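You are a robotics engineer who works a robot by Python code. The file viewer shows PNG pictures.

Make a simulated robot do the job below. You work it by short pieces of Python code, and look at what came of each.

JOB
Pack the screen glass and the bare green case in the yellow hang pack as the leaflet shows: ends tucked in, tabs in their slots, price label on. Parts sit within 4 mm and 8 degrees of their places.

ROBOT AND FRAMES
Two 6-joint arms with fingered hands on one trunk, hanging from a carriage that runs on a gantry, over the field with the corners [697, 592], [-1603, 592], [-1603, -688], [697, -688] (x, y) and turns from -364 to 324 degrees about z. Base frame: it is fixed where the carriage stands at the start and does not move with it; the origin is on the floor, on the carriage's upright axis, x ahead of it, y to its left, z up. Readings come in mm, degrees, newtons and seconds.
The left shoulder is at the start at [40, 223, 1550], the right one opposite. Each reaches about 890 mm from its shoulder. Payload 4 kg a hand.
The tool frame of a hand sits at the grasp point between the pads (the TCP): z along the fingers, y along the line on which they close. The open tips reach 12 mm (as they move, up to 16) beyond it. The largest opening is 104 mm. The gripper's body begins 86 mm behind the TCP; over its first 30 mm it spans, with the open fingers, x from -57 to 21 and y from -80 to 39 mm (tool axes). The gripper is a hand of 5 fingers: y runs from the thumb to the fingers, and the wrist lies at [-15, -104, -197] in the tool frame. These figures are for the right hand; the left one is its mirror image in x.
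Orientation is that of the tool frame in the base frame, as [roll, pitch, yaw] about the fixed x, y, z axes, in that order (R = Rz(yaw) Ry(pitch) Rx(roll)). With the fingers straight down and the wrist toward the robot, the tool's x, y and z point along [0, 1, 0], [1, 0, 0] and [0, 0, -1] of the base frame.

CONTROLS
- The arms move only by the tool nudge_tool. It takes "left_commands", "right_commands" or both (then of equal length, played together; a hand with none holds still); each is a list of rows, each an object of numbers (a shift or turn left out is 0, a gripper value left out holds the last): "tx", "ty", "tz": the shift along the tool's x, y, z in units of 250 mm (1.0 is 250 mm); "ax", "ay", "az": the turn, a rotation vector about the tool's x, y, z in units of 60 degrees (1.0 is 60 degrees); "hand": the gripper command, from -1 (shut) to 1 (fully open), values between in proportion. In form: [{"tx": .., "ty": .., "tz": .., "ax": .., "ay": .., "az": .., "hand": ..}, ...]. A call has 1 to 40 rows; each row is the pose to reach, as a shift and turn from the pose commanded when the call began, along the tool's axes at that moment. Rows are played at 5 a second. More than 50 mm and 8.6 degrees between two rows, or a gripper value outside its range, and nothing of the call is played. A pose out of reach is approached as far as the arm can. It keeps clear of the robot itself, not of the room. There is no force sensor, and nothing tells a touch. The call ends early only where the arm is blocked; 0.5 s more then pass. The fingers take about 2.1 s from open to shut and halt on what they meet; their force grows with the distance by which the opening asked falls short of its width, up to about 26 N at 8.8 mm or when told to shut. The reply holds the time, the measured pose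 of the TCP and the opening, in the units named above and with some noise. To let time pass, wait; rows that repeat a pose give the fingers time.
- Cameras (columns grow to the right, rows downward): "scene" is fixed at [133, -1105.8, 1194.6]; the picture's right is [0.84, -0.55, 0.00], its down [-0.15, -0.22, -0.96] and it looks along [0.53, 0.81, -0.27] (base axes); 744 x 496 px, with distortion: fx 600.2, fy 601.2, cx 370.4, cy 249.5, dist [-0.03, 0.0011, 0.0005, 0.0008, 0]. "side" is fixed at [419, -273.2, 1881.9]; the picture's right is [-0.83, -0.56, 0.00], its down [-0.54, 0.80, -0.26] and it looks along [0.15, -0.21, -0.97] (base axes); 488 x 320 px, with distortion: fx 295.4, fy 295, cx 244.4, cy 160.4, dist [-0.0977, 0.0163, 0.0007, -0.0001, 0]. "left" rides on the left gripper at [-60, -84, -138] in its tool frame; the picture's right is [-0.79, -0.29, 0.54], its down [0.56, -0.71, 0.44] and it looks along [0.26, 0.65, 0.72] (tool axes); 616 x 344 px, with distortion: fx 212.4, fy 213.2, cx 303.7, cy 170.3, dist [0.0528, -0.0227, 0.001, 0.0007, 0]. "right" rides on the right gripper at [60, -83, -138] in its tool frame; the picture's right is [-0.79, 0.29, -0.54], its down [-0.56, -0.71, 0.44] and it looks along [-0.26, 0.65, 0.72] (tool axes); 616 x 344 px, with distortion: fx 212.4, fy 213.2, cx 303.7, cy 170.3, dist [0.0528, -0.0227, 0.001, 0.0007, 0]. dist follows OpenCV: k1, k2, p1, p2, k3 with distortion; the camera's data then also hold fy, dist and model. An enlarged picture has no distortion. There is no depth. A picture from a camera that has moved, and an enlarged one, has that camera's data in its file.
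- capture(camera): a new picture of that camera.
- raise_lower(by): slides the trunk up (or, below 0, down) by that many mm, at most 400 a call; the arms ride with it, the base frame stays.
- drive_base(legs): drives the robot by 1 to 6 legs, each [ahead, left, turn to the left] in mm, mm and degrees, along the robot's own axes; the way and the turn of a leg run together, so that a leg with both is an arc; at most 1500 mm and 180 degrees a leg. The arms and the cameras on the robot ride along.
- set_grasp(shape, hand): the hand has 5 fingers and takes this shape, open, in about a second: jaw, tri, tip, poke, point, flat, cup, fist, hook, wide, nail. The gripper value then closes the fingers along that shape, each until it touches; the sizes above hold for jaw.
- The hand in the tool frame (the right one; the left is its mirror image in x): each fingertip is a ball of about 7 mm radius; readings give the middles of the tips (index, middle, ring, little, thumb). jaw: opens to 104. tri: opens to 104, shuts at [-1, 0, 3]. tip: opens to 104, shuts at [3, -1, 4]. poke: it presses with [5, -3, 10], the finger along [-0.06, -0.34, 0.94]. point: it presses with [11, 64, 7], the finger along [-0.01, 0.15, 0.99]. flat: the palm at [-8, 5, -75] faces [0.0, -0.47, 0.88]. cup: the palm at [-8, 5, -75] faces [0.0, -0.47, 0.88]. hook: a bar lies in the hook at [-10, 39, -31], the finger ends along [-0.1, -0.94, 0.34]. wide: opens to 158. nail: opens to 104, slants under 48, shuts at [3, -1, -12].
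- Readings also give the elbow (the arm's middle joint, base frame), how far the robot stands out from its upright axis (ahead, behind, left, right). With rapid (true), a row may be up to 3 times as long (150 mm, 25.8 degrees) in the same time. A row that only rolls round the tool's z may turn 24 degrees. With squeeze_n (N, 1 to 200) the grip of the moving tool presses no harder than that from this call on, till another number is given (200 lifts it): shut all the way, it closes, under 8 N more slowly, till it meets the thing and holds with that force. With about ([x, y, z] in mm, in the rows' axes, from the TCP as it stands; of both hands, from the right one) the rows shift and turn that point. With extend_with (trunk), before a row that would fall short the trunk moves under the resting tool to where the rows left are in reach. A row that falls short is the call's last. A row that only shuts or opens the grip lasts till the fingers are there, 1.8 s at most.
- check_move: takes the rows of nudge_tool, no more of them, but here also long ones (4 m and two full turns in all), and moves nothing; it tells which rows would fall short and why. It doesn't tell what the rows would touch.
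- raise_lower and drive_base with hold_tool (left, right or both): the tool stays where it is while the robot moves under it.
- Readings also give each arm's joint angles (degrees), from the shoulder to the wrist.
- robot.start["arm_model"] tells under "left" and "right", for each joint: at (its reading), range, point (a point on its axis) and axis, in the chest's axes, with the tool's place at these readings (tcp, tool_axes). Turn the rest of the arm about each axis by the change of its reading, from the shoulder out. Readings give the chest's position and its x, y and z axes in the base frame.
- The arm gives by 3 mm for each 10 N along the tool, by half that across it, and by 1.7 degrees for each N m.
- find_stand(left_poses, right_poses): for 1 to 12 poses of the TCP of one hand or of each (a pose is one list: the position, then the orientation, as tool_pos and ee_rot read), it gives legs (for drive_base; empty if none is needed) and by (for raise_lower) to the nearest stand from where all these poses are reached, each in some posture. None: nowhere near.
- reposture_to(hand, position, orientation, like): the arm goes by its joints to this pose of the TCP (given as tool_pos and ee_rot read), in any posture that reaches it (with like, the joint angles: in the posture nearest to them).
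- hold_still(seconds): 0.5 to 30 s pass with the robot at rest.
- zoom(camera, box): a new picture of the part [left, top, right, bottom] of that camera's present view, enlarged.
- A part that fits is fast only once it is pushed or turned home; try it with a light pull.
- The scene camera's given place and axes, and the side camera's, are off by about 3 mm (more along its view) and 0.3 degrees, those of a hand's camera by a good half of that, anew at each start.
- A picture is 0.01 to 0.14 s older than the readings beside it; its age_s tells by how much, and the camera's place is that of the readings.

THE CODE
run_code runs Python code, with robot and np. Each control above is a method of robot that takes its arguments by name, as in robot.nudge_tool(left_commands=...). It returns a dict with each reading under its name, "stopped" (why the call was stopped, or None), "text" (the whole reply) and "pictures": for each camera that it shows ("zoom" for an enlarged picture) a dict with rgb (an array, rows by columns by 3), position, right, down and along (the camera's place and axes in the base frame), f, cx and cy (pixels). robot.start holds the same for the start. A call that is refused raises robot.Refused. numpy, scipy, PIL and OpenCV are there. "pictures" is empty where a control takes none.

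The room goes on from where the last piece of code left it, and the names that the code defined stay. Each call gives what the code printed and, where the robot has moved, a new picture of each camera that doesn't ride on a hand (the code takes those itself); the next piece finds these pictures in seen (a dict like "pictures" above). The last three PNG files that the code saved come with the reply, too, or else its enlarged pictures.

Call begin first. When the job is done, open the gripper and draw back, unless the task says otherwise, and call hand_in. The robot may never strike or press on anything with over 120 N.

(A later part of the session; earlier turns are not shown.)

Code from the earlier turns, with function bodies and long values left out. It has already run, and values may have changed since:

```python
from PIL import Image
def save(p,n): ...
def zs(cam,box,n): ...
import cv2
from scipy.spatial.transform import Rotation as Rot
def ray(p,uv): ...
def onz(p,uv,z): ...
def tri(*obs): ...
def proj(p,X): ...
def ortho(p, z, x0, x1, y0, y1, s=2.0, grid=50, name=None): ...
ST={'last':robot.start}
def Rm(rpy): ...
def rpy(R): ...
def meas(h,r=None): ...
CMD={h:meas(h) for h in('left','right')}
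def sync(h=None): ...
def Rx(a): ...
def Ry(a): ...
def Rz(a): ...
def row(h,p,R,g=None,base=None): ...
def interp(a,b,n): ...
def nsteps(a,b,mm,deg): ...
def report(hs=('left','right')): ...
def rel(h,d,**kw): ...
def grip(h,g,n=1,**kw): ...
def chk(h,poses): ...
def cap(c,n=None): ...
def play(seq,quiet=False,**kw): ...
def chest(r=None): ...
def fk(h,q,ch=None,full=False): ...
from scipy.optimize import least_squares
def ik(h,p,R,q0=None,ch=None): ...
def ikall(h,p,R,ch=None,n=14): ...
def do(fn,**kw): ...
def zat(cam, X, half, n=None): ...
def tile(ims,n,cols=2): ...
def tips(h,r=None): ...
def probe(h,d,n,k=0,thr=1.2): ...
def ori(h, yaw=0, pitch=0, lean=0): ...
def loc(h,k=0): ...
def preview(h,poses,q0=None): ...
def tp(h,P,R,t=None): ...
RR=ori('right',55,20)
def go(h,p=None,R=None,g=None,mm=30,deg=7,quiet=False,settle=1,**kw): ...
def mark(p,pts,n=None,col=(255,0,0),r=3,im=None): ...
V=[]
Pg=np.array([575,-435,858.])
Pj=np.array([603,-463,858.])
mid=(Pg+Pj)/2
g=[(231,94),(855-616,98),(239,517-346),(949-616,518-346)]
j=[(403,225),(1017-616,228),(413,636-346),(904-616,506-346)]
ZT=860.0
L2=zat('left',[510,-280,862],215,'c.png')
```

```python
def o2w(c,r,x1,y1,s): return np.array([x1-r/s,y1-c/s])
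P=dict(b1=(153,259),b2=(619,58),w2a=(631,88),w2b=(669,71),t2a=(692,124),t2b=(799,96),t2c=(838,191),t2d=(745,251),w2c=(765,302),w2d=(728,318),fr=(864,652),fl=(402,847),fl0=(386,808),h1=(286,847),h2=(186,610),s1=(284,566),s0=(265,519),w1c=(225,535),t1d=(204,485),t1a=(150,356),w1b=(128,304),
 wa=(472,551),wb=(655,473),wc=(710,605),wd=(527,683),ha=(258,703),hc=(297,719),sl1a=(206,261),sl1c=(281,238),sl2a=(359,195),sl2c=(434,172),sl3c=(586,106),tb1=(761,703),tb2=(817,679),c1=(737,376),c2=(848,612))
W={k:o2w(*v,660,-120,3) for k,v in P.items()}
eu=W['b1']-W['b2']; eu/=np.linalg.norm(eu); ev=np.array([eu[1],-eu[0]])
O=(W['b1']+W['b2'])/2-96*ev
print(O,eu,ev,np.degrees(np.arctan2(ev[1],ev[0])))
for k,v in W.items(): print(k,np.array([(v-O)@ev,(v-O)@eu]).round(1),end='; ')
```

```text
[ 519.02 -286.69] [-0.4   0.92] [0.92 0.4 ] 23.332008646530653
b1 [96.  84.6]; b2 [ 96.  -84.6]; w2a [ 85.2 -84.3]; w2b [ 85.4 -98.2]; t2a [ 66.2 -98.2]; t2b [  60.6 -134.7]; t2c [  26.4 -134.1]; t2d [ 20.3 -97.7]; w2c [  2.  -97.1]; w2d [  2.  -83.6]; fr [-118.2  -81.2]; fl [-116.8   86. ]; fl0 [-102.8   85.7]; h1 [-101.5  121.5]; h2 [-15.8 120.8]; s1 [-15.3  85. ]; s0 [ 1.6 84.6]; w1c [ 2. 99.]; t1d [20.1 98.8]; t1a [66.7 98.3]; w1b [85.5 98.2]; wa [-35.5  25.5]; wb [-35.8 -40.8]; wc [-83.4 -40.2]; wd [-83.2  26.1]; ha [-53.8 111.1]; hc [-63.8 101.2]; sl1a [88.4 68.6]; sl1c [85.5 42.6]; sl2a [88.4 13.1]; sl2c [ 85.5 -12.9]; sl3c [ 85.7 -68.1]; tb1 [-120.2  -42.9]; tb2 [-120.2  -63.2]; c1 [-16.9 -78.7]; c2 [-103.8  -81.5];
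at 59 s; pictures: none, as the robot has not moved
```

```python
def mir(L): return [(v,-u) for v,u in L]
endp=[(96,84.5),(85.5,84.5),(85.5,98.2),(66.5,98.2),(60.6,134.4),(26.4,134.4),(20.2,98.2),(2,98.2),(2,84.5)]
OUT=endp+[(-15.8,84.5),(-15.8,121),(-102.5,121),(-102.5,84.5),(-117.5,84.5),(-117.5,-84.5)]+mir(endp)[::-1]
WIN=[(-35.6,25.8),(-35.6,-40.5),(-83.3,-40.5),(-83.3,25.8)]
HOLE=[(-54,111),(-54,101),(-64,101),(-64,111)]
SLOTS=[[(88.5,c+13),(88.5,c-13),(85.5,c-13),(85.5,c+13)] for c in(-55.5,0,55.5)]
def l2w(B,vu,z=None):
    vu=np.array(vu,float); a=np.radians(B[2]); M=np.array([[np.cos(a),-np.sin(a)],[np.sin(a),np.cos(a)]])
    xy=vu[...,:2]@M.T+B[:2]
    if vu.shape[-1]==3: return np.concatenate([xy,vu[...,2:]+ZT],-1)
    return xy if z is None else np.concatenate([xy,np.full(xy.shape[:-1]+(1,),z)],-1)
def w2l(B,xy):
    a=np.radians(B[2]); M=np.array([[np.cos(a),-np.sin(a)],[np.sin(a),np.cos(a)]]); return (np.array(xy,float)[...,:2]-B[:2])@M
from scipy.ndimage import map_coordinates,gaussian_filter
def yel(rgb): r=rgb.astype(float); return (r[...,0]-r[...,2])/(r.sum(-1)+30)
def grn(rgb): r=rgb.astype(float); return (r[...,1]-(r[...,0]+r[...,2])/2)/(r.sum(-1)+30)
def lum(rgb): return rgb.astype(float).mean(-1)/255
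def segs(poly,closed=True): return [(poly[i],poly[(i+1)%len(poly)]) for i in range(len(poly)-(0 if closed else 1))]
def fit(p,B,S,z,chan=yel,rng=(10,5,2.5,2),thr=0.03):
    F=gaussian_filter(chan(p['rgb']),0.7); H,Wd=F.shape; pts=[];ns=[]
    for a,b in S:
        a=np.array(a,float);b=np.array(b,float);Ln=np.linalg.norm(b-a);d=(b-a)/Ln
        for t in np.arange(2.5,Ln-2,2.5): pts.append(a+d*t);ns.append([d[1],-d[0]])
    pts=np.array(pts);ns=np.array(ns);B=np.array(B,float)
    for rg in rng:
        ts=np.arange(-rg,rg+.01,0.2)
        Q=l2w(B,pts[:,None,:]+ns[:,None,:]*ts[None,:,None],z); uv=proj(p,Q.reshape(-1,3))
        val=map_coordinates(F,[uv[:,1],uv[:,0]],order=1,cval=np.nan).reshape(len(pts),-1)
        g=np.abs(val[:,4:]-val[:,:-4]); ok=~np.isnan(g).any(1); g=np.nan_to_num(g)
        k=g.argmax(1); ok&=g.max(1)>thr; tgt=l2w(B,pts+ns*ts[k+2][:,None])[ok]
        f=lambda b:((w2l(b,tgt)-pts[ok])*ns[ok]).sum(1)
        s=least_squares(f,B,loss='cauchy',f_scale=rg/5); B=s.x
    print('fit',B,'n',ok.sum(),'of',len(pts),'med',np.median(np.abs(f(B))).round(2))
    return B
def draw(p,B,polys,z,n=None,im=None,col=(255,0,0)):
    im=np.ascontiguousarray(p['rgb'].copy()) if im is None else im
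    for poly in polys:
        uv=proj(p,l2w(B,poly,z)); cv2.polylines(im,[(uv*16).astype(np.int32)],True,col,1,cv2.LINE_AA,4)
    if n: Image.fromarray(im).save(n)
    return im
B=fit(L2,[519,-286.7,23.3],segs(OUT)+segs(WIN),863)
go('right',[400,-640,1100],ori('right',10,0))
do('set_grasp',shape='tip',hand='left')
go('left',[480,-70,1020],ori('left',10,0),g=0.2)
do('drive_base',legs=[[0,-140,0]])
print(ST['last']['left_fingertips'],ST['last']['left_grip_width'])
def pose2(h,Pa,Pb,ka=4,kb=0,lean=0):
    # tool pose that puts tips ka,kb about world points Pa,Pb with tool z as near down as possible
    a=loc(h,ka);b=loc(h,kb);Pa=np.array(Pa,float);Pb=np.array(Pb,float)
    R=Rot.align_vectors([Pb-Pa,[0,0,-1]],[b-a,[0,0,1]],weights=[np.inf,1])[0].as_matrix()
    return (Pa+Pb)/2-R@(a+b)/2,R
Bt=np.array([420,-270,0.])
ca,cb=(8,78),(82,68)
ps=[pose2('left',l2w(b,ca,z),l2w(b,cb,z)) for b,z in((B,900),(B,870),(Bt,870))]
preview('left',ps)
```

```text
fit [ 519.03 -285.37   23.19] n 437 of 456 med 0.58
right pos [ 397.3 -639.4 1097.4] rpy [179.9   0.1  99.9] err [-2.7  0.6 -2.6] [-0.08 -0.12 -0.1 ] w 0.0 q [-19.  33.   0. 141.  24. -78.  16.]
left pos [ 478.6  -69.  1021.1] rpy [-179.9    0.2   80.3] err [-1.4  1.   1.1] [-0.18  0.13  0.3 ] w 63.5 q [ -3.   1.   0. 119.   7. -79.  -8.]
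base [27.2, -468.0, 0.1] chest [30.8, -465.4, 1463.3]
[[-8.5, 37.0, 4.1], [9.9, -5.1, -46.6], [26.1, -7.2, -55.0], [41.5, -10.4, -61.0], [0.0, -39.6, 3.7]] 63.7
  -> [  3.  -5.   0.  85. -22. -54.  28.] err 0.0 minq2 -5
  -> [  3.  -5.   0.  79. -23. -49.  31.] err 0.0 minq2 -5
  -> [ -8.   1.   0.  95.   2. -50.  -2.] err 0.0 minq2 -5
at 65 s; pictures: scene, side
```

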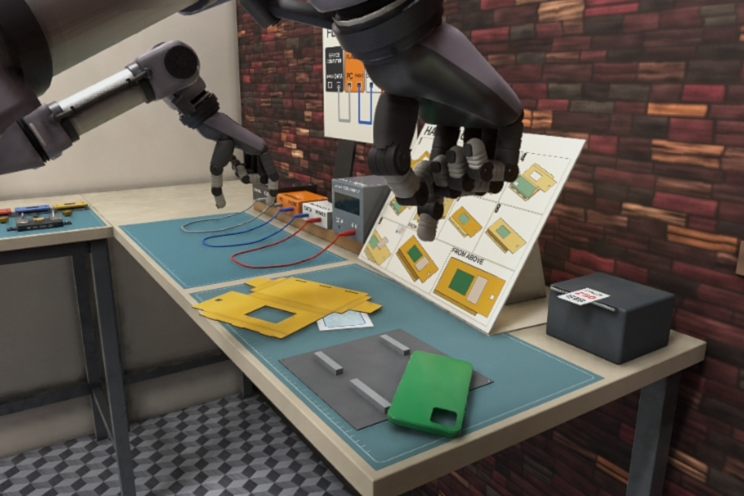

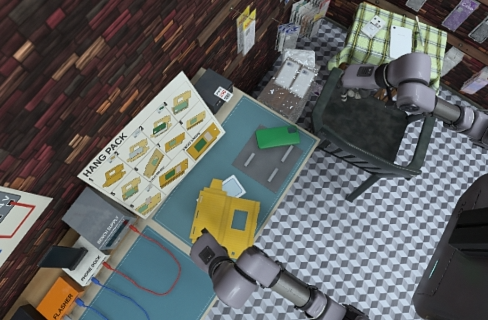

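```python
print(ST['last']['right_elbow'])
go('right',[380,-740,1090],ori('right',0,15))
print(ST['last']['right_elbow'])
def trim(h,n=5,d=(0,0,1.5)):
    # average the reading noise over small moves in free air, then correct the tracked command
    E=[];A=[];Ls=[]
    for i in range(n):
        rel(h,np.array(d)*(1 if i%2==0 else -1),quiet=True,settle=1)
        p,R=meas(h);E.append(p-CMD[h][0]);A.append(Rot.from_matrix(R@CMD[h][1].T).as_rotvec());Ls.append(ST['last'][h+'_fingertips'])
    e=np.mean(E,0);CMD[h]=(CMD[h][0]+e,Rot.from_rotvec(np.mean(A,0)).as_matrix()@CMD[h][1])
    print('trim',h,e,'sd',np.std(E,0),np.degrees(np.mean(A,0)))
go('left',*ps[0])
trim('left',6,(0,0,4))
go('left',ps[1][0]+[0,0,4],ps[1][1],mm=10)
print(tips('left')[[4,0]])
probe('left',[0,0,-1],8,thr=9)
```

```text
[6.5, -877.2, 1181.4]
right pos [ 379.5 -740.6 1089.7] rpy [165.    0.3  90.1] err [-0.5 -0.6 -0.3] [-0.3 -0.   0.1] w 0.0 q [-28.   2.   0. 144.   0. -64.   1.]
[-63.6, -698.2, 1144.7]
left pos [ 530.6 -197.4  903.4] rpy [179.8  -0.3 111.5] err [-0.66 -1.27 -0.5 ] [ 0.27  0.21 -0.32] w 63.7 q [  3.  -6.   0.  85. -22. -54.  28.]
trim left [ 0.3   0.69 -0.75] sd [0.73 0.62 0.66] [ 0.27  0.21 -0.32]
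left pos [ 532.4 -196.6  878.4] rpy [179.5   0.2 112. ] err [ 1.14 -0.47  0.5 ] [-0.08 -0.25  0.18] w 63.7 q [  3.  -5.   0.  80. -23. -49.  31.]
[[ 495.72 -211.43  874.35]
 [ 569.93 -190.62  874.65]]
0 cmd [ 531.26 -196.13  876.9 ] tcp err [ 1.04 -0.67 -0.2 ] tip [ 569.82 -190.82  872.89] loc [-8.5 37.   4.1] lag -0.11
1 cmd [ 531.26 -196.13  875.9 ] tcp err [ 1.54 -0.07 -0.7 ] tip [ 570.33 -190.22  871.45] loc [-8.5 37.   4.1] lag -0.55
2 cmd [ 531.26 -196.13  874.9 ] tcp err [ 0.64 -0.57 -0.2 ] tip [ 569.43 -190.72  870.95] loc [-8.5 37.   4.1] lag -0.05
3 cmd [ 531.26 -196.13  873.9 ] tcp err [ 0.84 -0.57  0.6 ] tip [ 569.62 -190.72  870.69] loc [-8.5 37.   4.1] lag 0.69
4 cmd [ 531.26 -196.13  872.9 ] tcp err [ 0.74 -0.57  1.5 ] tip [ 569.52 -190.72  870.59] loc [-8.5 37.   4.1] lag 1.59
5 cmd [ 531.26 -196.13  871.9 ] tcp err [ 0.54 -0.37  2.1 ] tip [ 569.33 -190.53  870.27] loc [-8.5 37.   4.1] lag 2.27
6 cmd [ 531.26 -196.13  870.9 ] tcp err [ 0.24 -0.67  3.  ] tip [ 569.01 -190.83  870.02] loc [-8.5 37.   4.1] lag 3.02
7 cmd [ 531.26 -196.13  869.9 ] tcp err [ 0.74 -0.57  4.2 ] tip [ 565.97 -192.38  870.42] loc [-8.7 33.1  3.9] lag 4.42
at 78 s; pictures: scene, side
```

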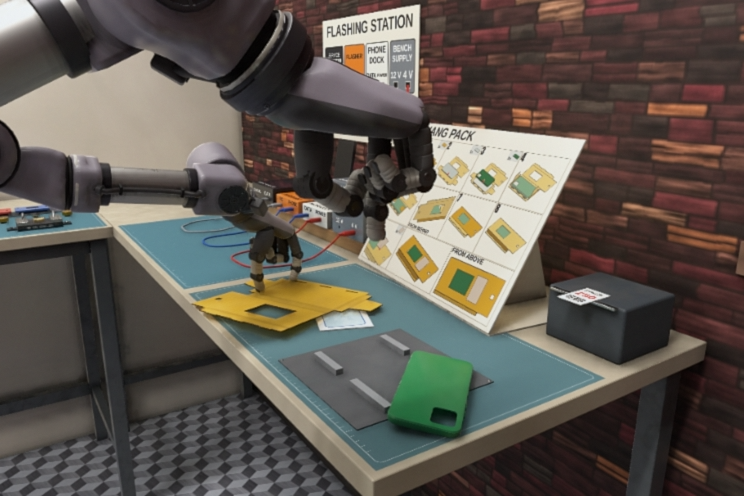

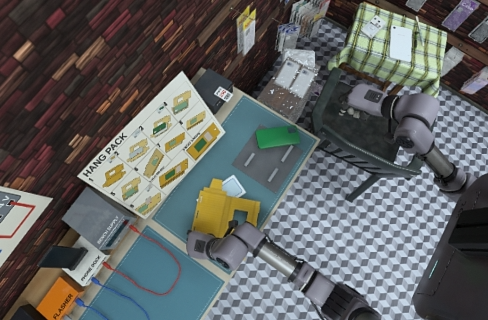

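```python
rel('left',[0,0,2.3])
def dragpath(h,B0,B1,ts,dz=0,start=None):
    p0,R=start or CMD[h]; l=w2l(B0,p0); out=[]
    for t in ts:
        b=np.array(B0)+(np.array(B1)-np.array(B0))*t
        out.append((np.r_[l2w(b,l),p0[2]+dz*t],Rz(b[2]-B0[2])@R))
    return out
st=CMD['left']
play({'left':dragpath('left',B,Bt,list(np.linspace(0,0.33,9)[1:])+[0.33],start=st)})
print(ST['last']['left_fingertips'])
zs('scene',[165,245,395,365],'a.png')
p=zat('left',[500,-290,862],200); draw(p,B+(Bt-B)*0.33,[OUT,WIN],862.5,'b.png')
```

```text
left pos [ 531.9 -196.8  874.6] rpy [179.7   0.2 112.1] err [ 0.64 -0.67  2.4 ] [-0.15 -0.07  0.28] w 63.1 q [  4.  -5.   0.  79. -23. -49.  31.]
left pos [ 512.1 -195.1  874.7] rpy [179.8   0.5 104.6] err [ 1.74 -1.62  2.5 ] [-0.48 -0.02  0.43] w 60.3 q [ -0.  -3.   0.  85. -15. -49.  20.]
[[-9.0, 36.4, 4.1], [9.9, -3.7, -48.7], [25.3, -7.1, -56.8], [42.1, -9.4, -63.5], [-1.0, -35.0, 3.4]]
at 81 s; pictures: scene, side, a.png, b.png
```

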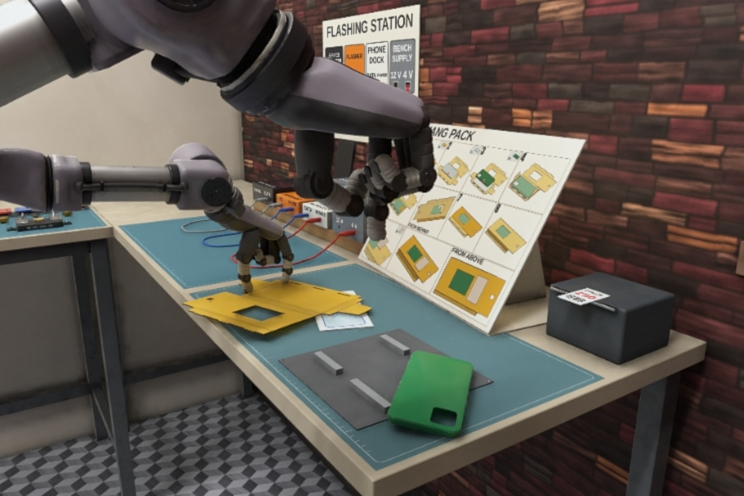

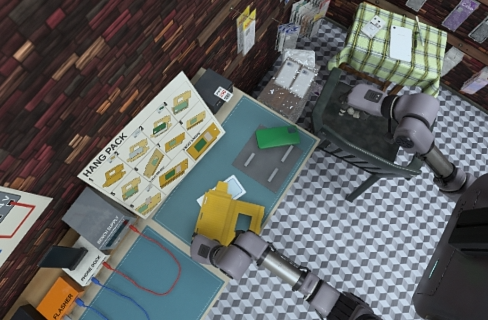

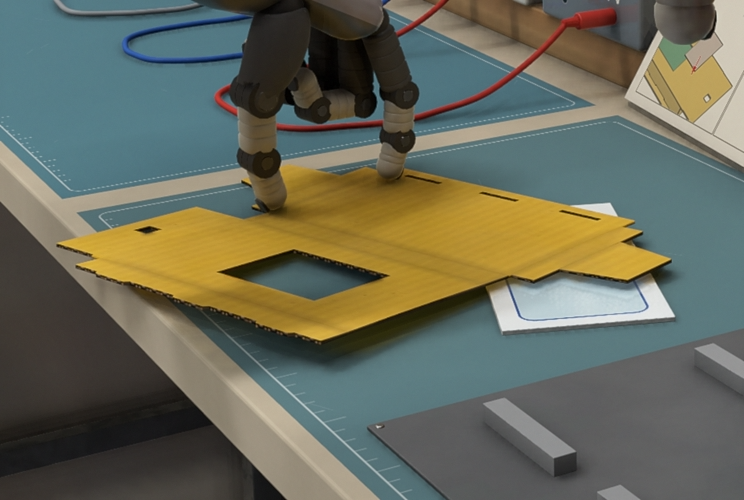

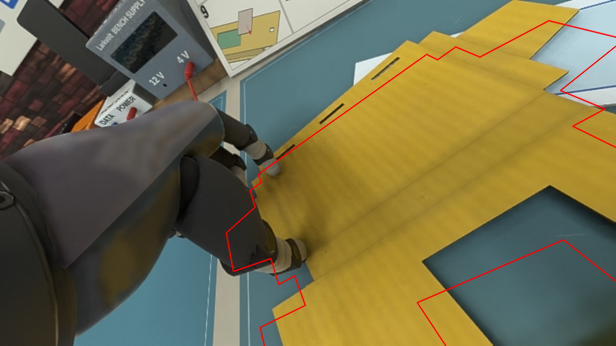

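```python
zs('scene',[225,262,305,312],'c.png')
rel('left',[0,0,8],mm=4)
zs('scene',[165,245,395,365],'b.png')
go('left',[520,-120,1040],ori('left',30,0))
p=zat('left',[500,-280,862],240)
B=fit(p,[495,-280,20],segs(OUT)+segs(WIN),863,rng=(14,10,5,2.5,2)); 
draw(p,B,[OUT,WIN],863,'a.png')
```

```text
left pos [ 510.6 -193.7  880. ] rpy [179.8   0.2 104.6] err [ 0.24 -0.22 -0.2 ] [-0.19  0.05  0.43] w 65.0 q [ -1.  -3.   0.  86. -15. -50.  19.]
left pos [ 518.5 -121.1 1037.4] rpy [179.8   0.   60.2] err [-1.5 -1.1 -2.6] [-0.1  -0.17  0.2 ] w 65.3 q [  4.  28.   0. 109.  43. -76. -20.]
fit [ 502.75 -284.18   19.96] n 411 of 456 med 0.45
at 84 s; pictures: scene, side, c.png, b.png, a.png
```

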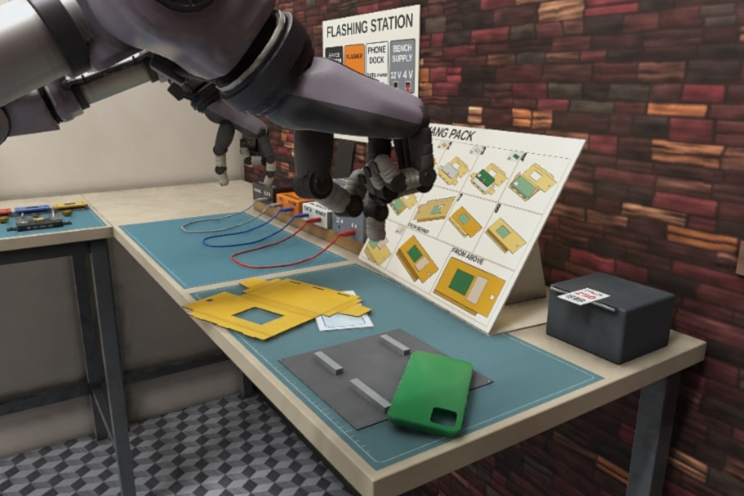

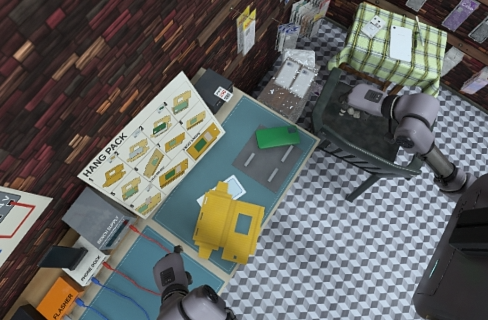

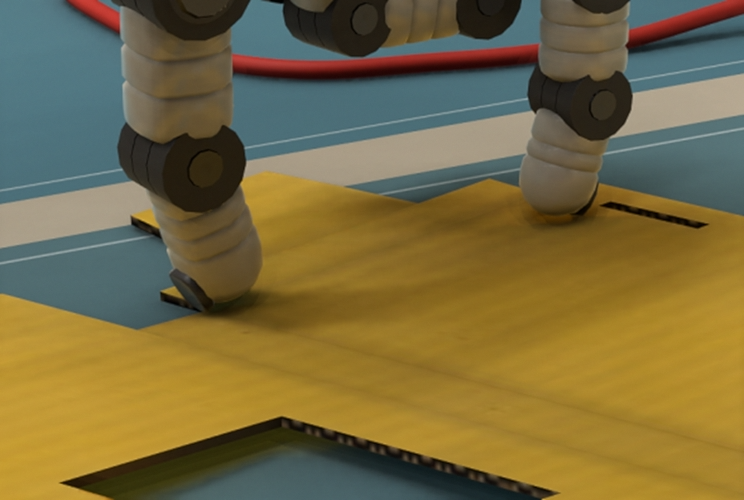

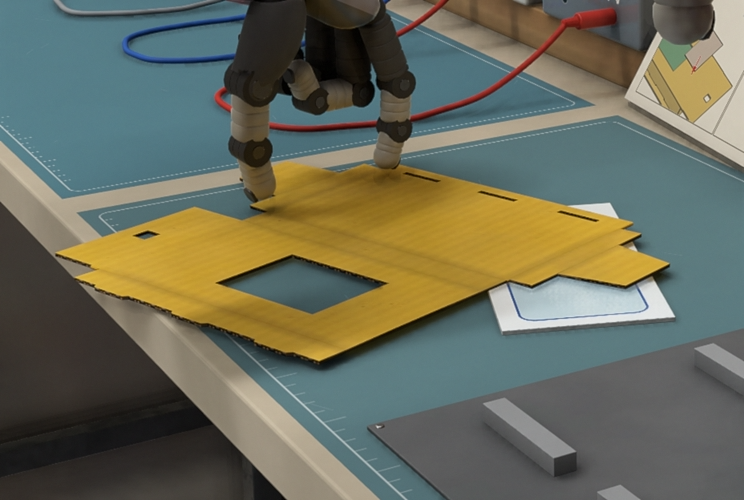

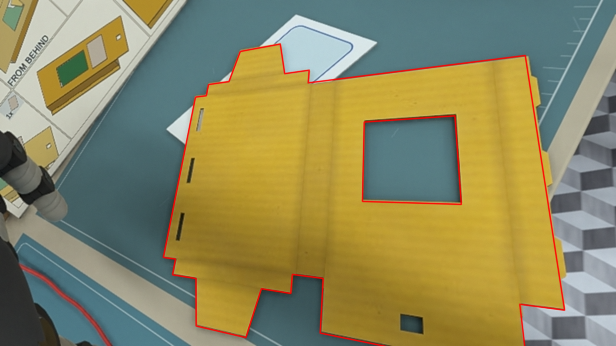

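```python
do('set_grasp',shape='jaw',hand='left')
grip('left',1,quiet=True)
print(ST['last']['left_fingertips'])
ca,cb=(-5,78),(8,-39)
ps=[pose2('left',l2w(b,ca,z),l2w(b,cb,z),4,1) for b,z in((B,900),(B,875),(Bt,871))]
preview('left',ps)
go('left',*ps[0]); go('left',*ps[1],mm=10)
print(tips('left'))
probe('left',[0,0,-1],8,k=1,thr=1.8)
zs('scene',[215,252,325,322],'c.png')
```

```text
[[-11.2, 59.3, 2.5], [9.9, 58.0, 4.2], [31.2, 59.0, 0.0], [55.2, 54.2, -18.1], [-0.4, -58.9, 1.9]]
  -> [  9.   5.   0.  88.  40. -82. -69.] err 0.0 minq2 5
  -> [  9.   4.   0.  82.  40. -79. -72.] err 0.0 minq2 4
  -> [  3.   8.   0.  90.  46. -91. -87.] err 0.0 minq2 4
left pos [ 493.4 -268.7  902.1] rpy [178.6   0.   21.2] err [ 0.19 -1.27 -0.95] [-0.3  -0.01 -0.07] w 98.6 q [  9.   5.   0.  88.  40. -82. -69.]
left pos [ 494.2 -270.8  878.1] rpy [178.5   0.   21.3] err [ 0.99 -3.37  0.05] [-0.39 -0.05  0.03] w 98.6 q [ 10.   4.   0.  83.  41. -79. -72.]
[[ 505.32 -330.16  877.15]
 [ 524.81 -321.51  876.43]
 [ 544.69 -314.42  879.64]
 [ 562.98 -299.1   896.05]
 [ 472.46 -216.13  874.66]]
0 cmd [ 493.21 -267.43  877.05] tcp err [ 1.49 -1.67 -0.65] tip [ 525.31 -319.81  874.63] loc [10.1 58.3  3.2] lag -0.38
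1 cmd [ 493.21 -267.43  876.05] tcp err [ 1.89 -0.47  0.75] tip [ 525.71 -318.61  875.01] loc [10.1 58.3  3.2] lag 1.00
2 cmd [ 493.21 -267.43  875.05] tcp err [ 1.49 -1.87 -0.15] tip [ 525.31 -320.01  873.23] loc [10.1 58.3  3.2] lag 0.22
3 cmd [ 493.21 -267.43  874.05] tcp err [ 1.49 -1.87  0.85] tip [ 525.31 -320.01  873.23] loc [10.1 58.3  3.2] lag 1.22
4 cmd [ 493.21 -267.43  873.05] tcp err [ 1.49 -1.07  1.55] tip [ 525.31 -319.21  872.93] loc [10.1 58.3  3.2] lag 1.92
at 91 s; pictures: scene, side, c.png
```

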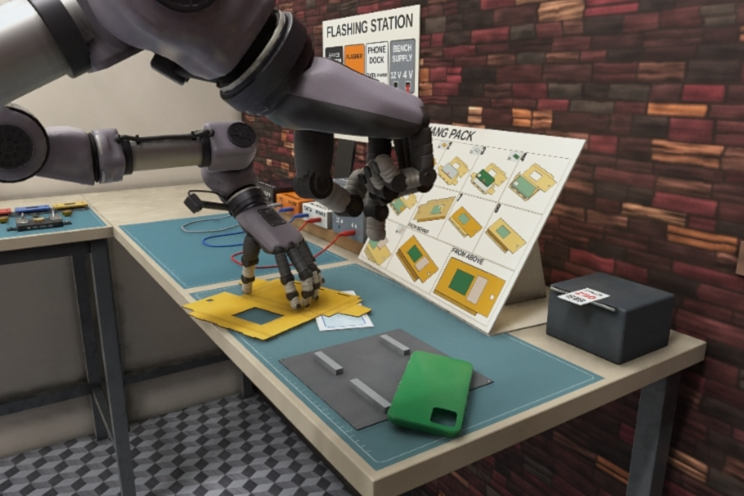

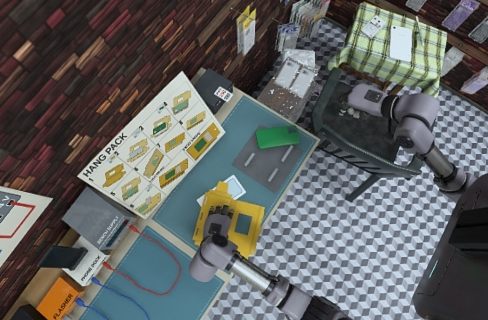

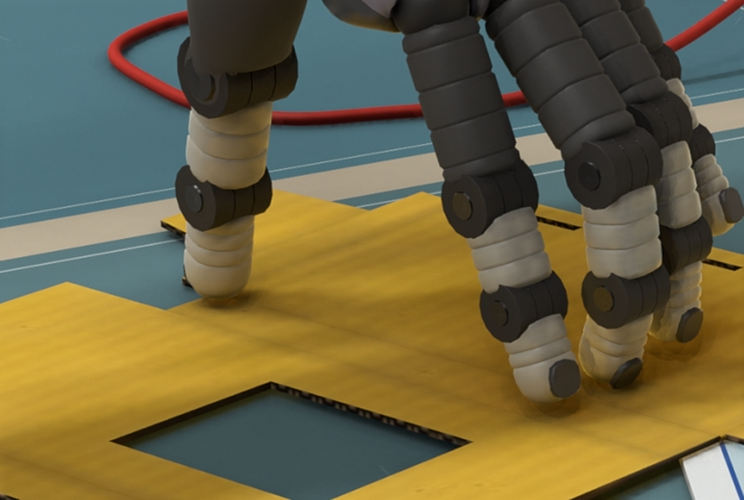

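```python
st=CMD['left']; B0=B.copy()
play({'left':dragpath('left',B0,Bt,list(np.linspace(0,0.5,13)[1:])+[0.5],dz=-1,start=st)})
print(ST['last']['left_fingertips'])
zs('scene',[165,245,395,365],'a.png')
p=zat('left',[430,-290,862],250); draw(p,B0+(Bt-B0)*0.5,[OUT,WIN],862.5,'b.png')
```

```text
left pos [ 455.4 -259.5  872.2] rpy [178.6  -0.2  11.6] err [ 0.52 -0.56 -0.35] [-0.26 -0.16  0.31] w 98.2 q [  6.   6.   0.  86.  44. -84. -80.]
[[-11.2, 59.3, 2.5], [10.1, 58.3, 3.2], [31.2, 59.0, 0.0], [54.4, 52.7, -17.0], [-0.4, -58.9, 1.9]]
at 94 s; pictures: scene, side, a.png, b.png
```

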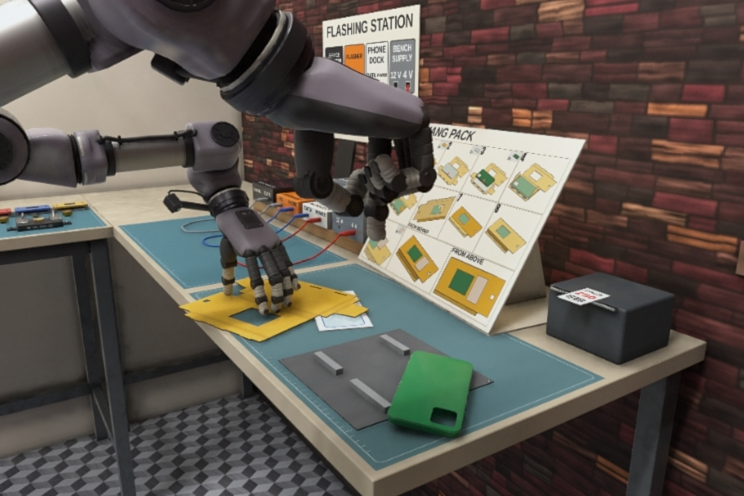

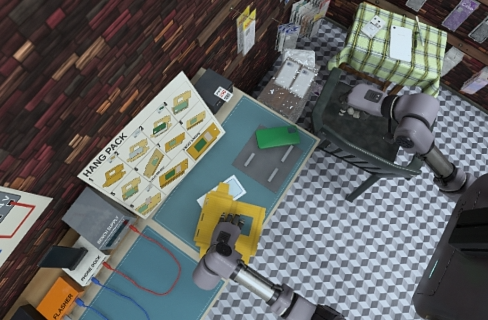

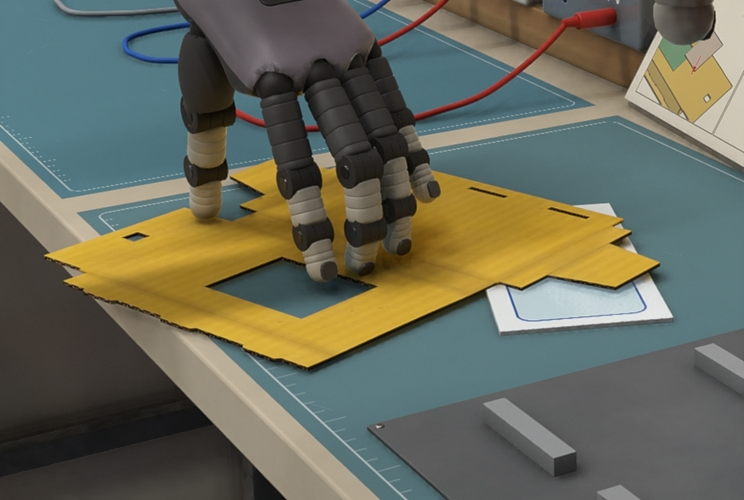

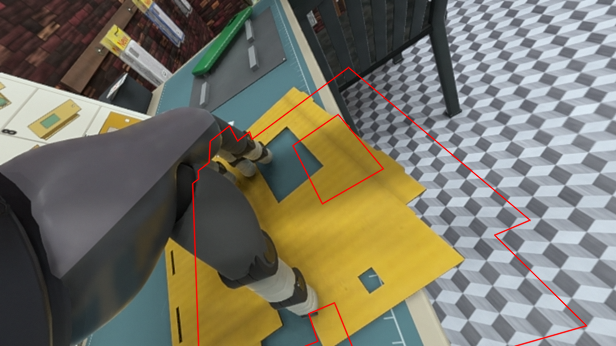

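```python
rel('left',[0,0,10],mm=5)
go('left',[480,-200,960],ori('left',20,0))
ims=[]
for sh in ('flat','cup','wide'):
    r=do('set_grasp',shape=sh,hand='left'); print(sh,r['left_grip_width'],r['left_fingertips'])
    ims.append(zat('scene',CMD['left'][0]+[0,0,45],160)['rgb'])
grip('left',0.6,quiet=True); r=ST['last'];print(sh,r['left_grip_width'],r['left_fingertips']); ims.append(zat('scene',CMD['left'][0]+[0,0,45],160)['rgb'])
tile(ims,'b.png')
grip('left',1,quiet=True)
go('left',[520,-120,1040],ori('left',30,0))
p=zat('left',[490,-280,862],250)
B=fit(p,[495,-282,19],segs(OUT)+segs(WIN),863,rng=(14,10,5,2.5,2)); 
draw(p,B,[OUT,WIN],863,'a.png')
```

```text
left pos [ 455.8 -261.5  882.6] rpy [178.8  -0.1  11.6] err [ 0.92 -2.56  0.05] [-0.08 -0.02  0.31] w 98.7 q [  6.   7.   0.  88.  44. -86. -79.]
left pos [ 480.3 -199.3  957.9] rpy [179.6   0.5  70.1] err [ 0.3  0.7 -2.1] [-0.61 -0.21  0.1 ] w 98.7 q [ -5.   7.   0. 109.  19. -69. -18.]
flat 0.0 [[-15.3, 95.2, -22.8], [10.0, 102.2, -15.1], [34.3, 91.3, -16.5], [59.0, 73.6, -33.4], [-48.3, 52.2, -45.4]]
cup 59.7 [[-15.4, 99.8, -27.3], [11.0, 110.2, -24.3], [34.7, 100.9, -28.4], [60.6, 77.5, -38.3], [-54.4, 40.7, -34.8]]
wide 152.9 [[-14.4, 84.4, -16.8], [9.1, 88.5, -16.4], [33.9, 88.3, -21.0], [61.0, 75.9, -38.2], [-5.0, -82.3, -12.4]]
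wide 129.1 [[-12.0, 68.8, -4.0], [9.5, 69.9, -3.9], [32.1, 70.2, -5.7], [57.3, 65.6, -25.8], [-0.1, -70.9, -3.7]]
left pos [ 519.6 -117.9 1040.2] rpy [179.8   0.2  60.2] err [-0.4  2.1  0.2] [-0.27 -0.07  0.2 ] w 155.5 q [  4.  29.   0. 109.  44. -76. -19.]
fit [ 496.05 -284.23   20.1 ] n 411 of 456 med 0.41
at 104 s; pictures: scene, side, b.png, a.png
```

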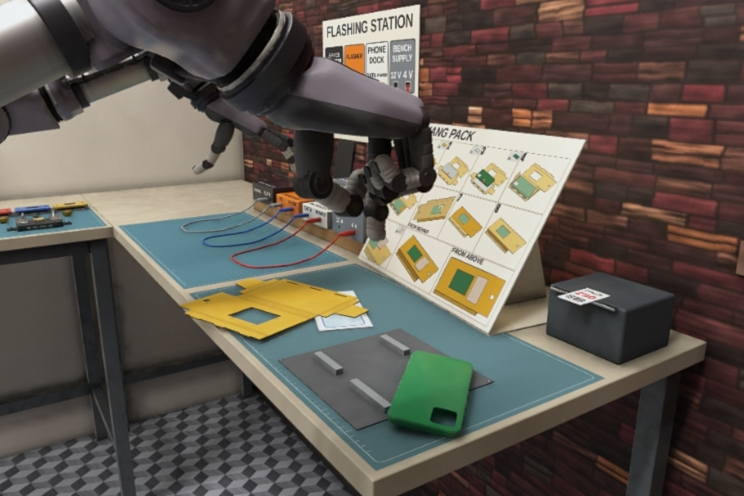

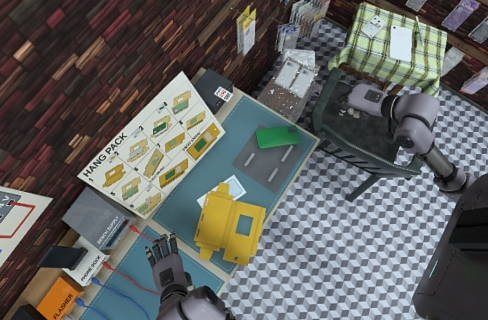

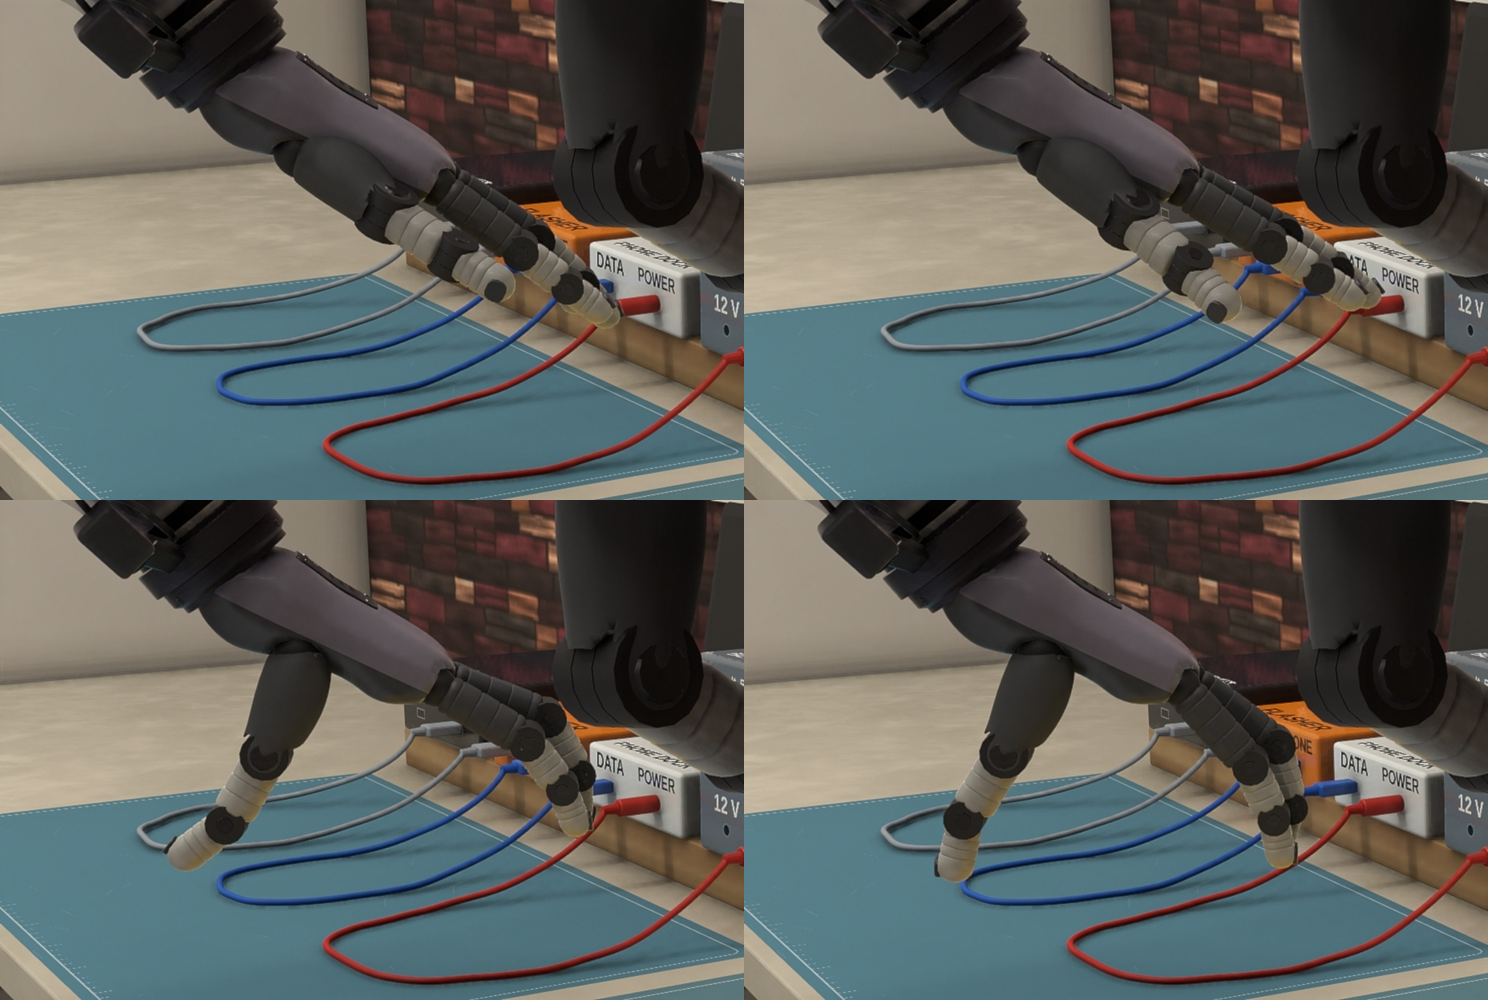

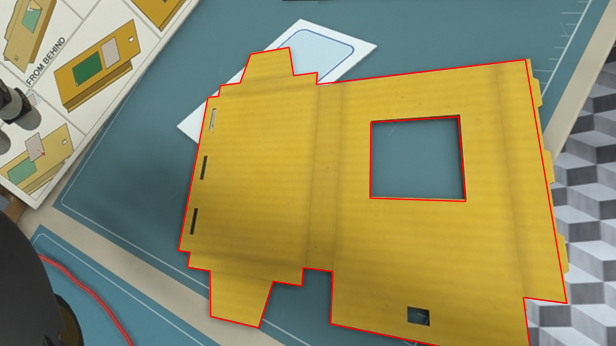

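```python
grip('left',0.85,quiet=True); print(ST['last']['left_fingertips'])
Bt=np.array([424,-265,0.])
ca,cb=(12,95),(-6,-62)
ps=[pose2('left',l2w(b,ca,z),l2w(b,cb,z+1),4,1) for b,z in((B,900),(B,875),(Bt,871))]
preview('left',ps)
go('left',*ps[0]); go('left',*ps[1],mm=10)
print(tips('left'))
def press(h,d,n,thr,ks=(0,)):
    d=np.array(d,float); u=d/np.linalg.norm(d); t0=np.array(ST['last'][h+'_fingertips'])[list(ks)]
    for i in range(n):
        rel(h,d,quiet=True)
        t=tips(h)[list(ks)]; e=(CMD[h][0]+t0@CMD[h][1].T-t)@u
        print(i,'cmd',CMD[h][0],'err',meas(h)[0]-CMD[h][0],'tipz',t[:,2],'lag',e)
        if e.min()>thr: break
press('left',[0,0,-1],9,2.0,ks=(4,1))
zs('scene',[215,252,335,332],'c.png')
```

```text
[[-13.0, 79.1, -11.5], [9.8, 79.9, -10.0], [32.9, 79.6, -13.8], [59.2, 74.3, -35.3], [-0.3, -80.9, -12.1]]
  -> [ 12.   5.   0.  81.  42. -87. -81.] err 0.0 minq2 5
  -> [ 13.   4.   0.  75.  42. -83. -84.] err 0.0 minq2 4
  -> [  8.   7.   0.  81.  44. -96. -99.] err 0.0 minq2 4
left pos [ 489.4 -269.3  891. ] rpy [178.8  -0.1   9.8] err [ 0.75 -0.07  1.54] [-0.09 -0.05 -0.17] w 146.8 q [ 12.   4.   0.  81.  42. -87. -81.]
left pos [ 489.9 -270.4  865. ] rpy [178.8  -0.1  10.1] err [ 1.25 -1.17  0.54] [-0.09 -0.05  0.13] w 146.8 q [ 13.   4.   0.  76.  42. -83. -84.]
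[[ 490.97 -349.56  879.02]
 [ 513.5  -347.12  876.69]
 [ 536.17 -342.7   880.52]
 [ 561.02 -332.43  901.95]
 [ 475.36 -190.58  875.4 ]]
0 cmd [ 488.65 -269.23  863.46] err [ 1.95 -0.37  0.04] tipz [873.9  875.19] lag [-0.09  0.18]
1 cmd [ 488.65 -269.23  862.46] err [ 2.35 -0.77 -0.66] tipz [872.2  873.49] lag [-0.79 -0.52]
2 cmd [ 488.65 -269.23  861.46] err [ 1.55  0.33 -0.66] tipz [871.2  872.49] lag [-0.79 -0.52]
3 cmd [ 488.65 -269.23  860.46] err [-0.15 -1.47  0.94] tipz [871.8  873.09] lag [0.81 1.08]
4 cmd [ 488.65 -269.23  859.46] err [ 1.35 -0.87  0.04] tipz [869.9  871.19] lag [-0.09  0.18]
5 cmd [ 488.65 -269.23  858.46] err [ 1.75 -0.97  1.34] tipz [870.2 871.2] lag [1.21 1.19]
6 cmd [ 488.65 -269.23  857.46] err [ 1.35 -0.57  2.04] tipz [869.9  872.14] lag [1.91 3.13]
7 cmd [ 488.65 -269.23  856.46] err [ 1.75 -0.77  1.64] tipz [868.5  870.74] lag [1.51 2.73]
8 cmd [ 488.65 -269.23  855.46] err [ 1.75 -1.27  2.54] tipz [868.4  869.81] lag [2.41 2.8 ]
at 112 s; pictures: scene, side, c.png
```

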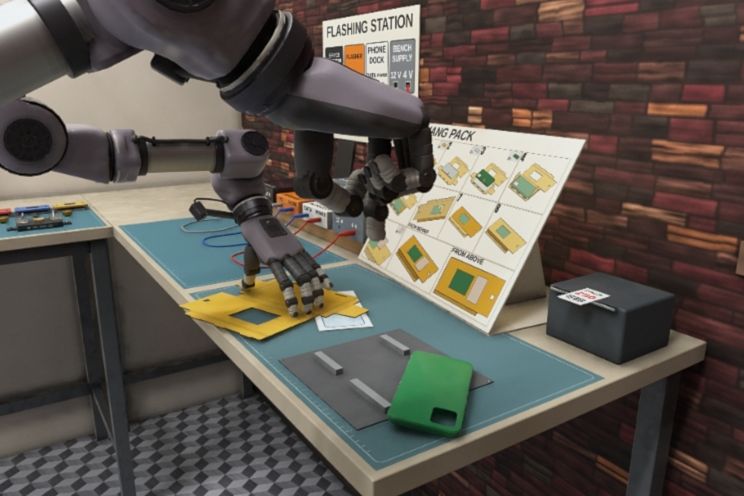

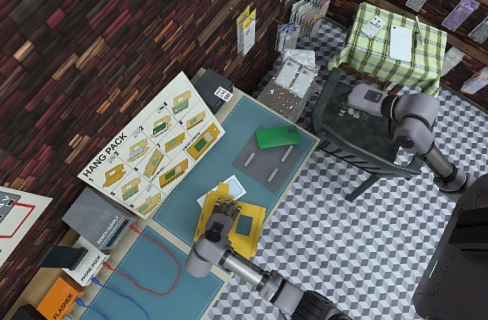

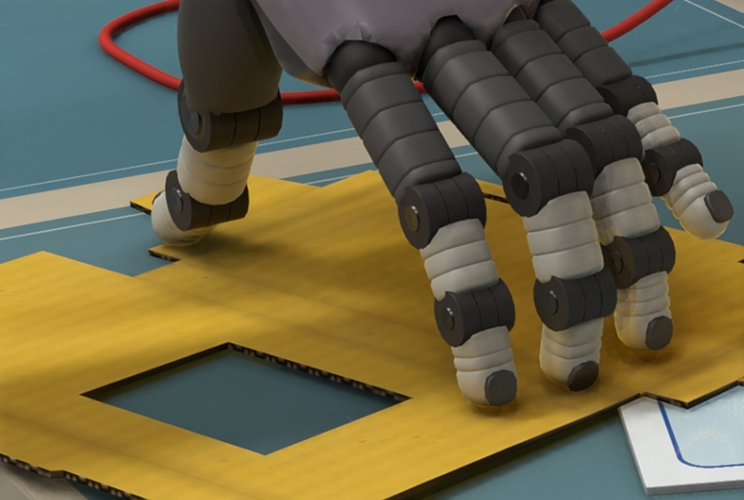

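```python
st=CMD['left']; B0=B.copy()
play({'left':dragpath('left',B0,Bt,list(np.linspace(0,0.35,10)[1:])+[0.35],dz=-2,start=st)})
print(ST['last']['left_fingertips'])
zs('scene',[165,245,395,365],'a.png')
p=zat('left',[430,-290,862],250); draw(p,B0+(Bt-B0)*0.35,[OUT,WIN],862.5,'b.png')
```

```text
left pos [ 467.7 -263.2  856.7] rpy [178.2  -0.4   3.4] err [ 2.37 -1.5   1.94] [-0.67 -0.37  0.47] w 148.0 q [ 12.   6.   0.  76.  44. -86. -90.]
[[-12.8, 78.4, -12.4], [10.4, 79.8, -10.1], [32.9, 79.6, -13.8], [59.2, 74.3, -35.3], [-0.1, -81.9, -13.0]]
at 115 s; pictures: scene, side, a.png, b.png
```

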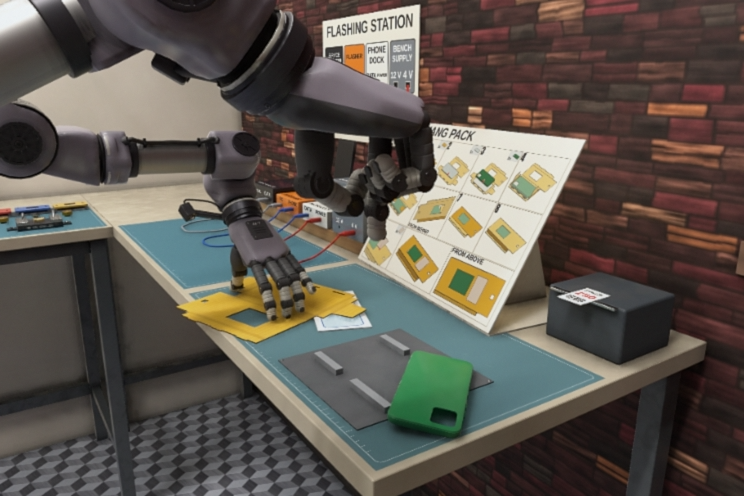

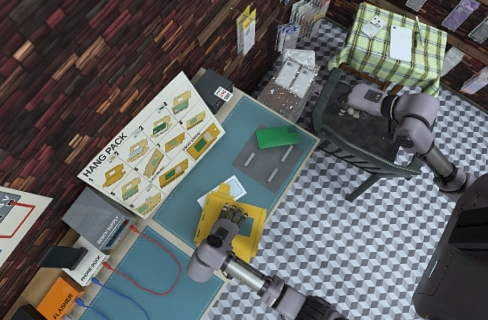

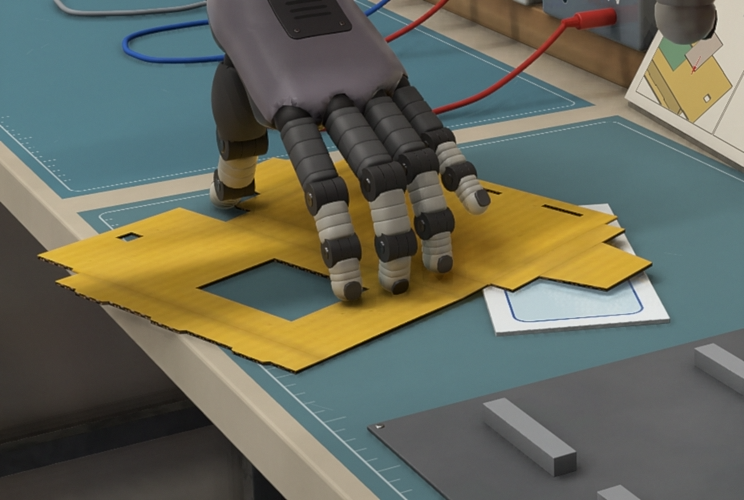

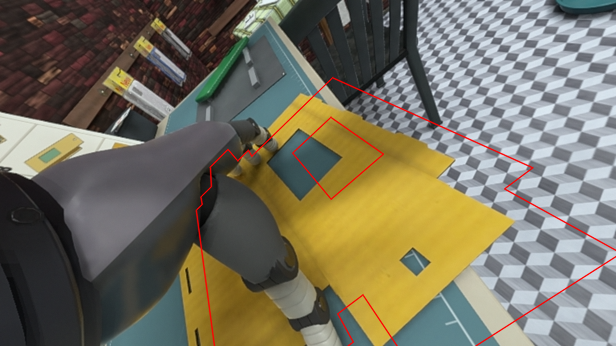

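```python
rel('left',[0,0,12],mm=5)
go('left',[520,-120,1040],ori('left',30,0))
do('set_grasp',shape='poke',hand='left')
p=zat('left',[490,-280,862],250)
B=fit(p,[490,-283,19],segs(OUT)+segs(WIN),863,rng=(14,10,5,2.5,2)); 
draw(p,B,[OUT,WIN],863,'a.png')
PK={'right':np.array([5.2,-0.5,2.7]),'left':np.array([-5.2,-0.5,2.7])}
print(loc('left'))
RL=ori('left',45,20)
P0=l2w(B,(-70,13),880); P1=l2w(Bt,(-77,19.5),868)
print(P0,P1)
preview('left',[tp('left',P0,RL,PK['left']),tp('left',P1,RL,PK['left'])])
go('left',*tp('left',P0+[0,0,40],RL,PK['left']))
go('left',*tp('left',P0+[0,0,-8],RL,PK['left']),mm=12)
press('left',[0,0,-1],8,0.8)
zat('scene',P0,70,'c.png')
```

```text
left pos [ 464.7 -262.2  867.3] rpy [178.7  -0.3   3.2] err [-0.63 -0.5   0.54] [-0.18 -0.24  0.27] w 145.9 q [ 11.   6.   0.  79.  44. -88. -88.]
left pos [ 520.4 -120.9 1039.6] rpy [179.8   0.4  60.3] err [ 0.4 -0.9 -0.4] [-0.45  0.03  0.3 ] w 145.9 q [  5.  28.   0. 109.  43. -76. -19.]
fit [ 490.36 -280.98   18.95] n 423 of 456 med 0.42
[-5.1 -4.9  1.1]
[ 419.94 -291.42  880.  ] [ 347.  -245.5  868. ]
  -> [-15.   8.   0. 102.  56. -50. -63.] err 0.0 minq2 8
  -> [-26.  18.   0. 106.  69. -43. -68.] err 0.0 minq2 8
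left pos [ 423.4 -287.7  922.6] rpy [159.9   0.1  45.1] err [ 0.11 -0.28 -0.11] [-0.14 -0.    0.1 ] w 0.0 q [-17.   8.   0. 110.  52. -54. -56.]
left pos [ 423.2 -287.7  873.7] rpy [159.8   0.1  45.1] err [-0.09 -0.28 -1.01] [-0.21 -0.07  0.1 ] w 0.0 q [-15.   8.   0. 100.  57. -50. -64.]
0 cmd [ 423.29 -287.42  873.71] err [ 0.01 -0.18  0.19] tipz [871.76] lag [0.2]
1 cmd [ 423.29 -287.42  872.71] err [ 0.51 -1.48  1.09] tipz [871.66] lag [1.1]
at 124 s; pictures: scene, side, a.png, c.png
```

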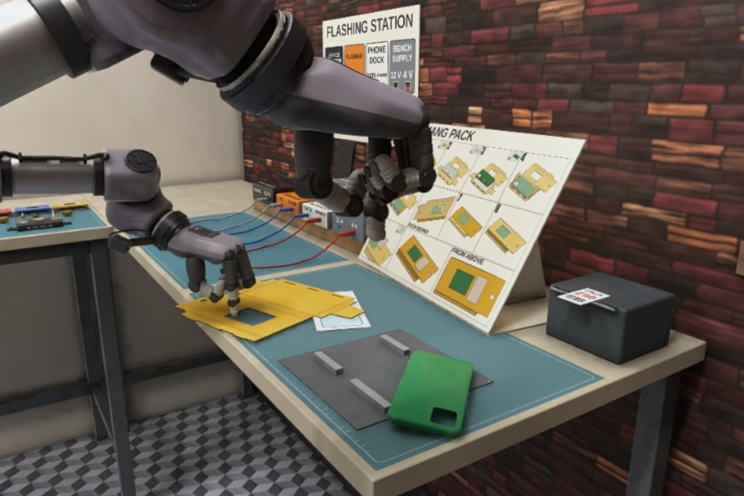

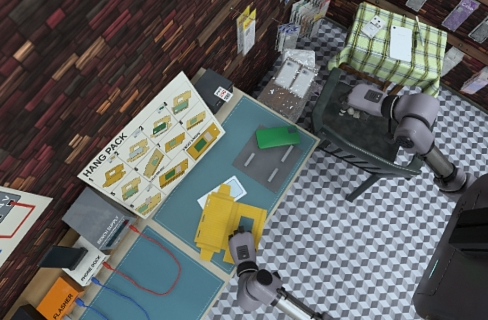

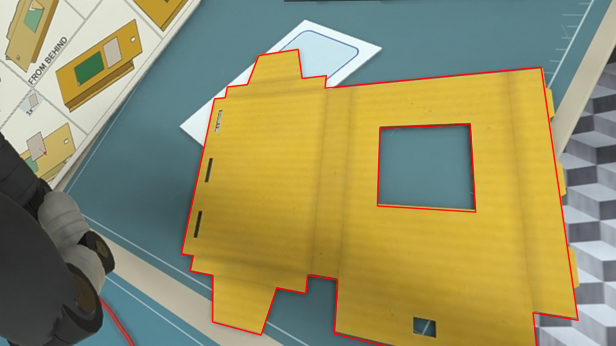

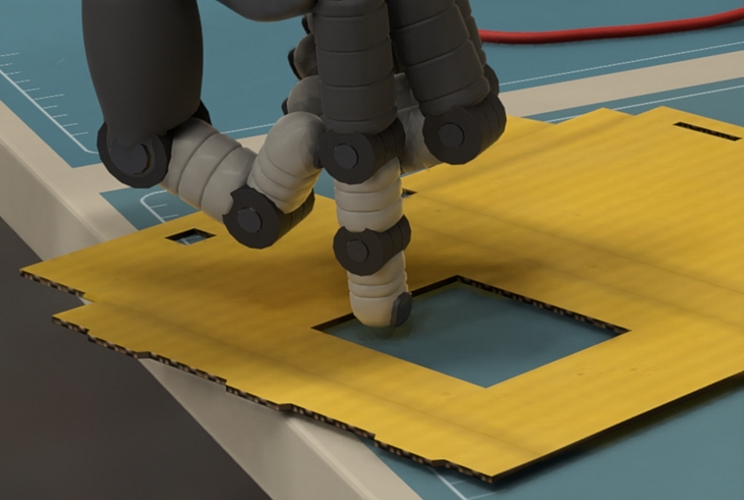

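```python
press('left',[0,0,-1],6,1.3)
print(tips('left')[0])
```

```text
0 cmd [ 423.29 -287.42  871.71] err [ 0.61 -1.88  0.49] tipz [870.06] lag [0.5]
1 cmd [ 423.29 -287.42  870.71] err [ 0.51 -1.88  0.59] tipz [869.16] lag [0.6]
2 cmd [ 423.29 -287.42  869.71] err [ 0.71 -1.38  0.59] tipz [868.16] lag [0.6]
3 cmd [ 423.29 -287.42  868.71] err [ 0.81 -1.38  1.69] tipz [868.26] lag [1.7]
[ 421.78 -292.7   868.26]
at 126 s; pictures: scene, side
```

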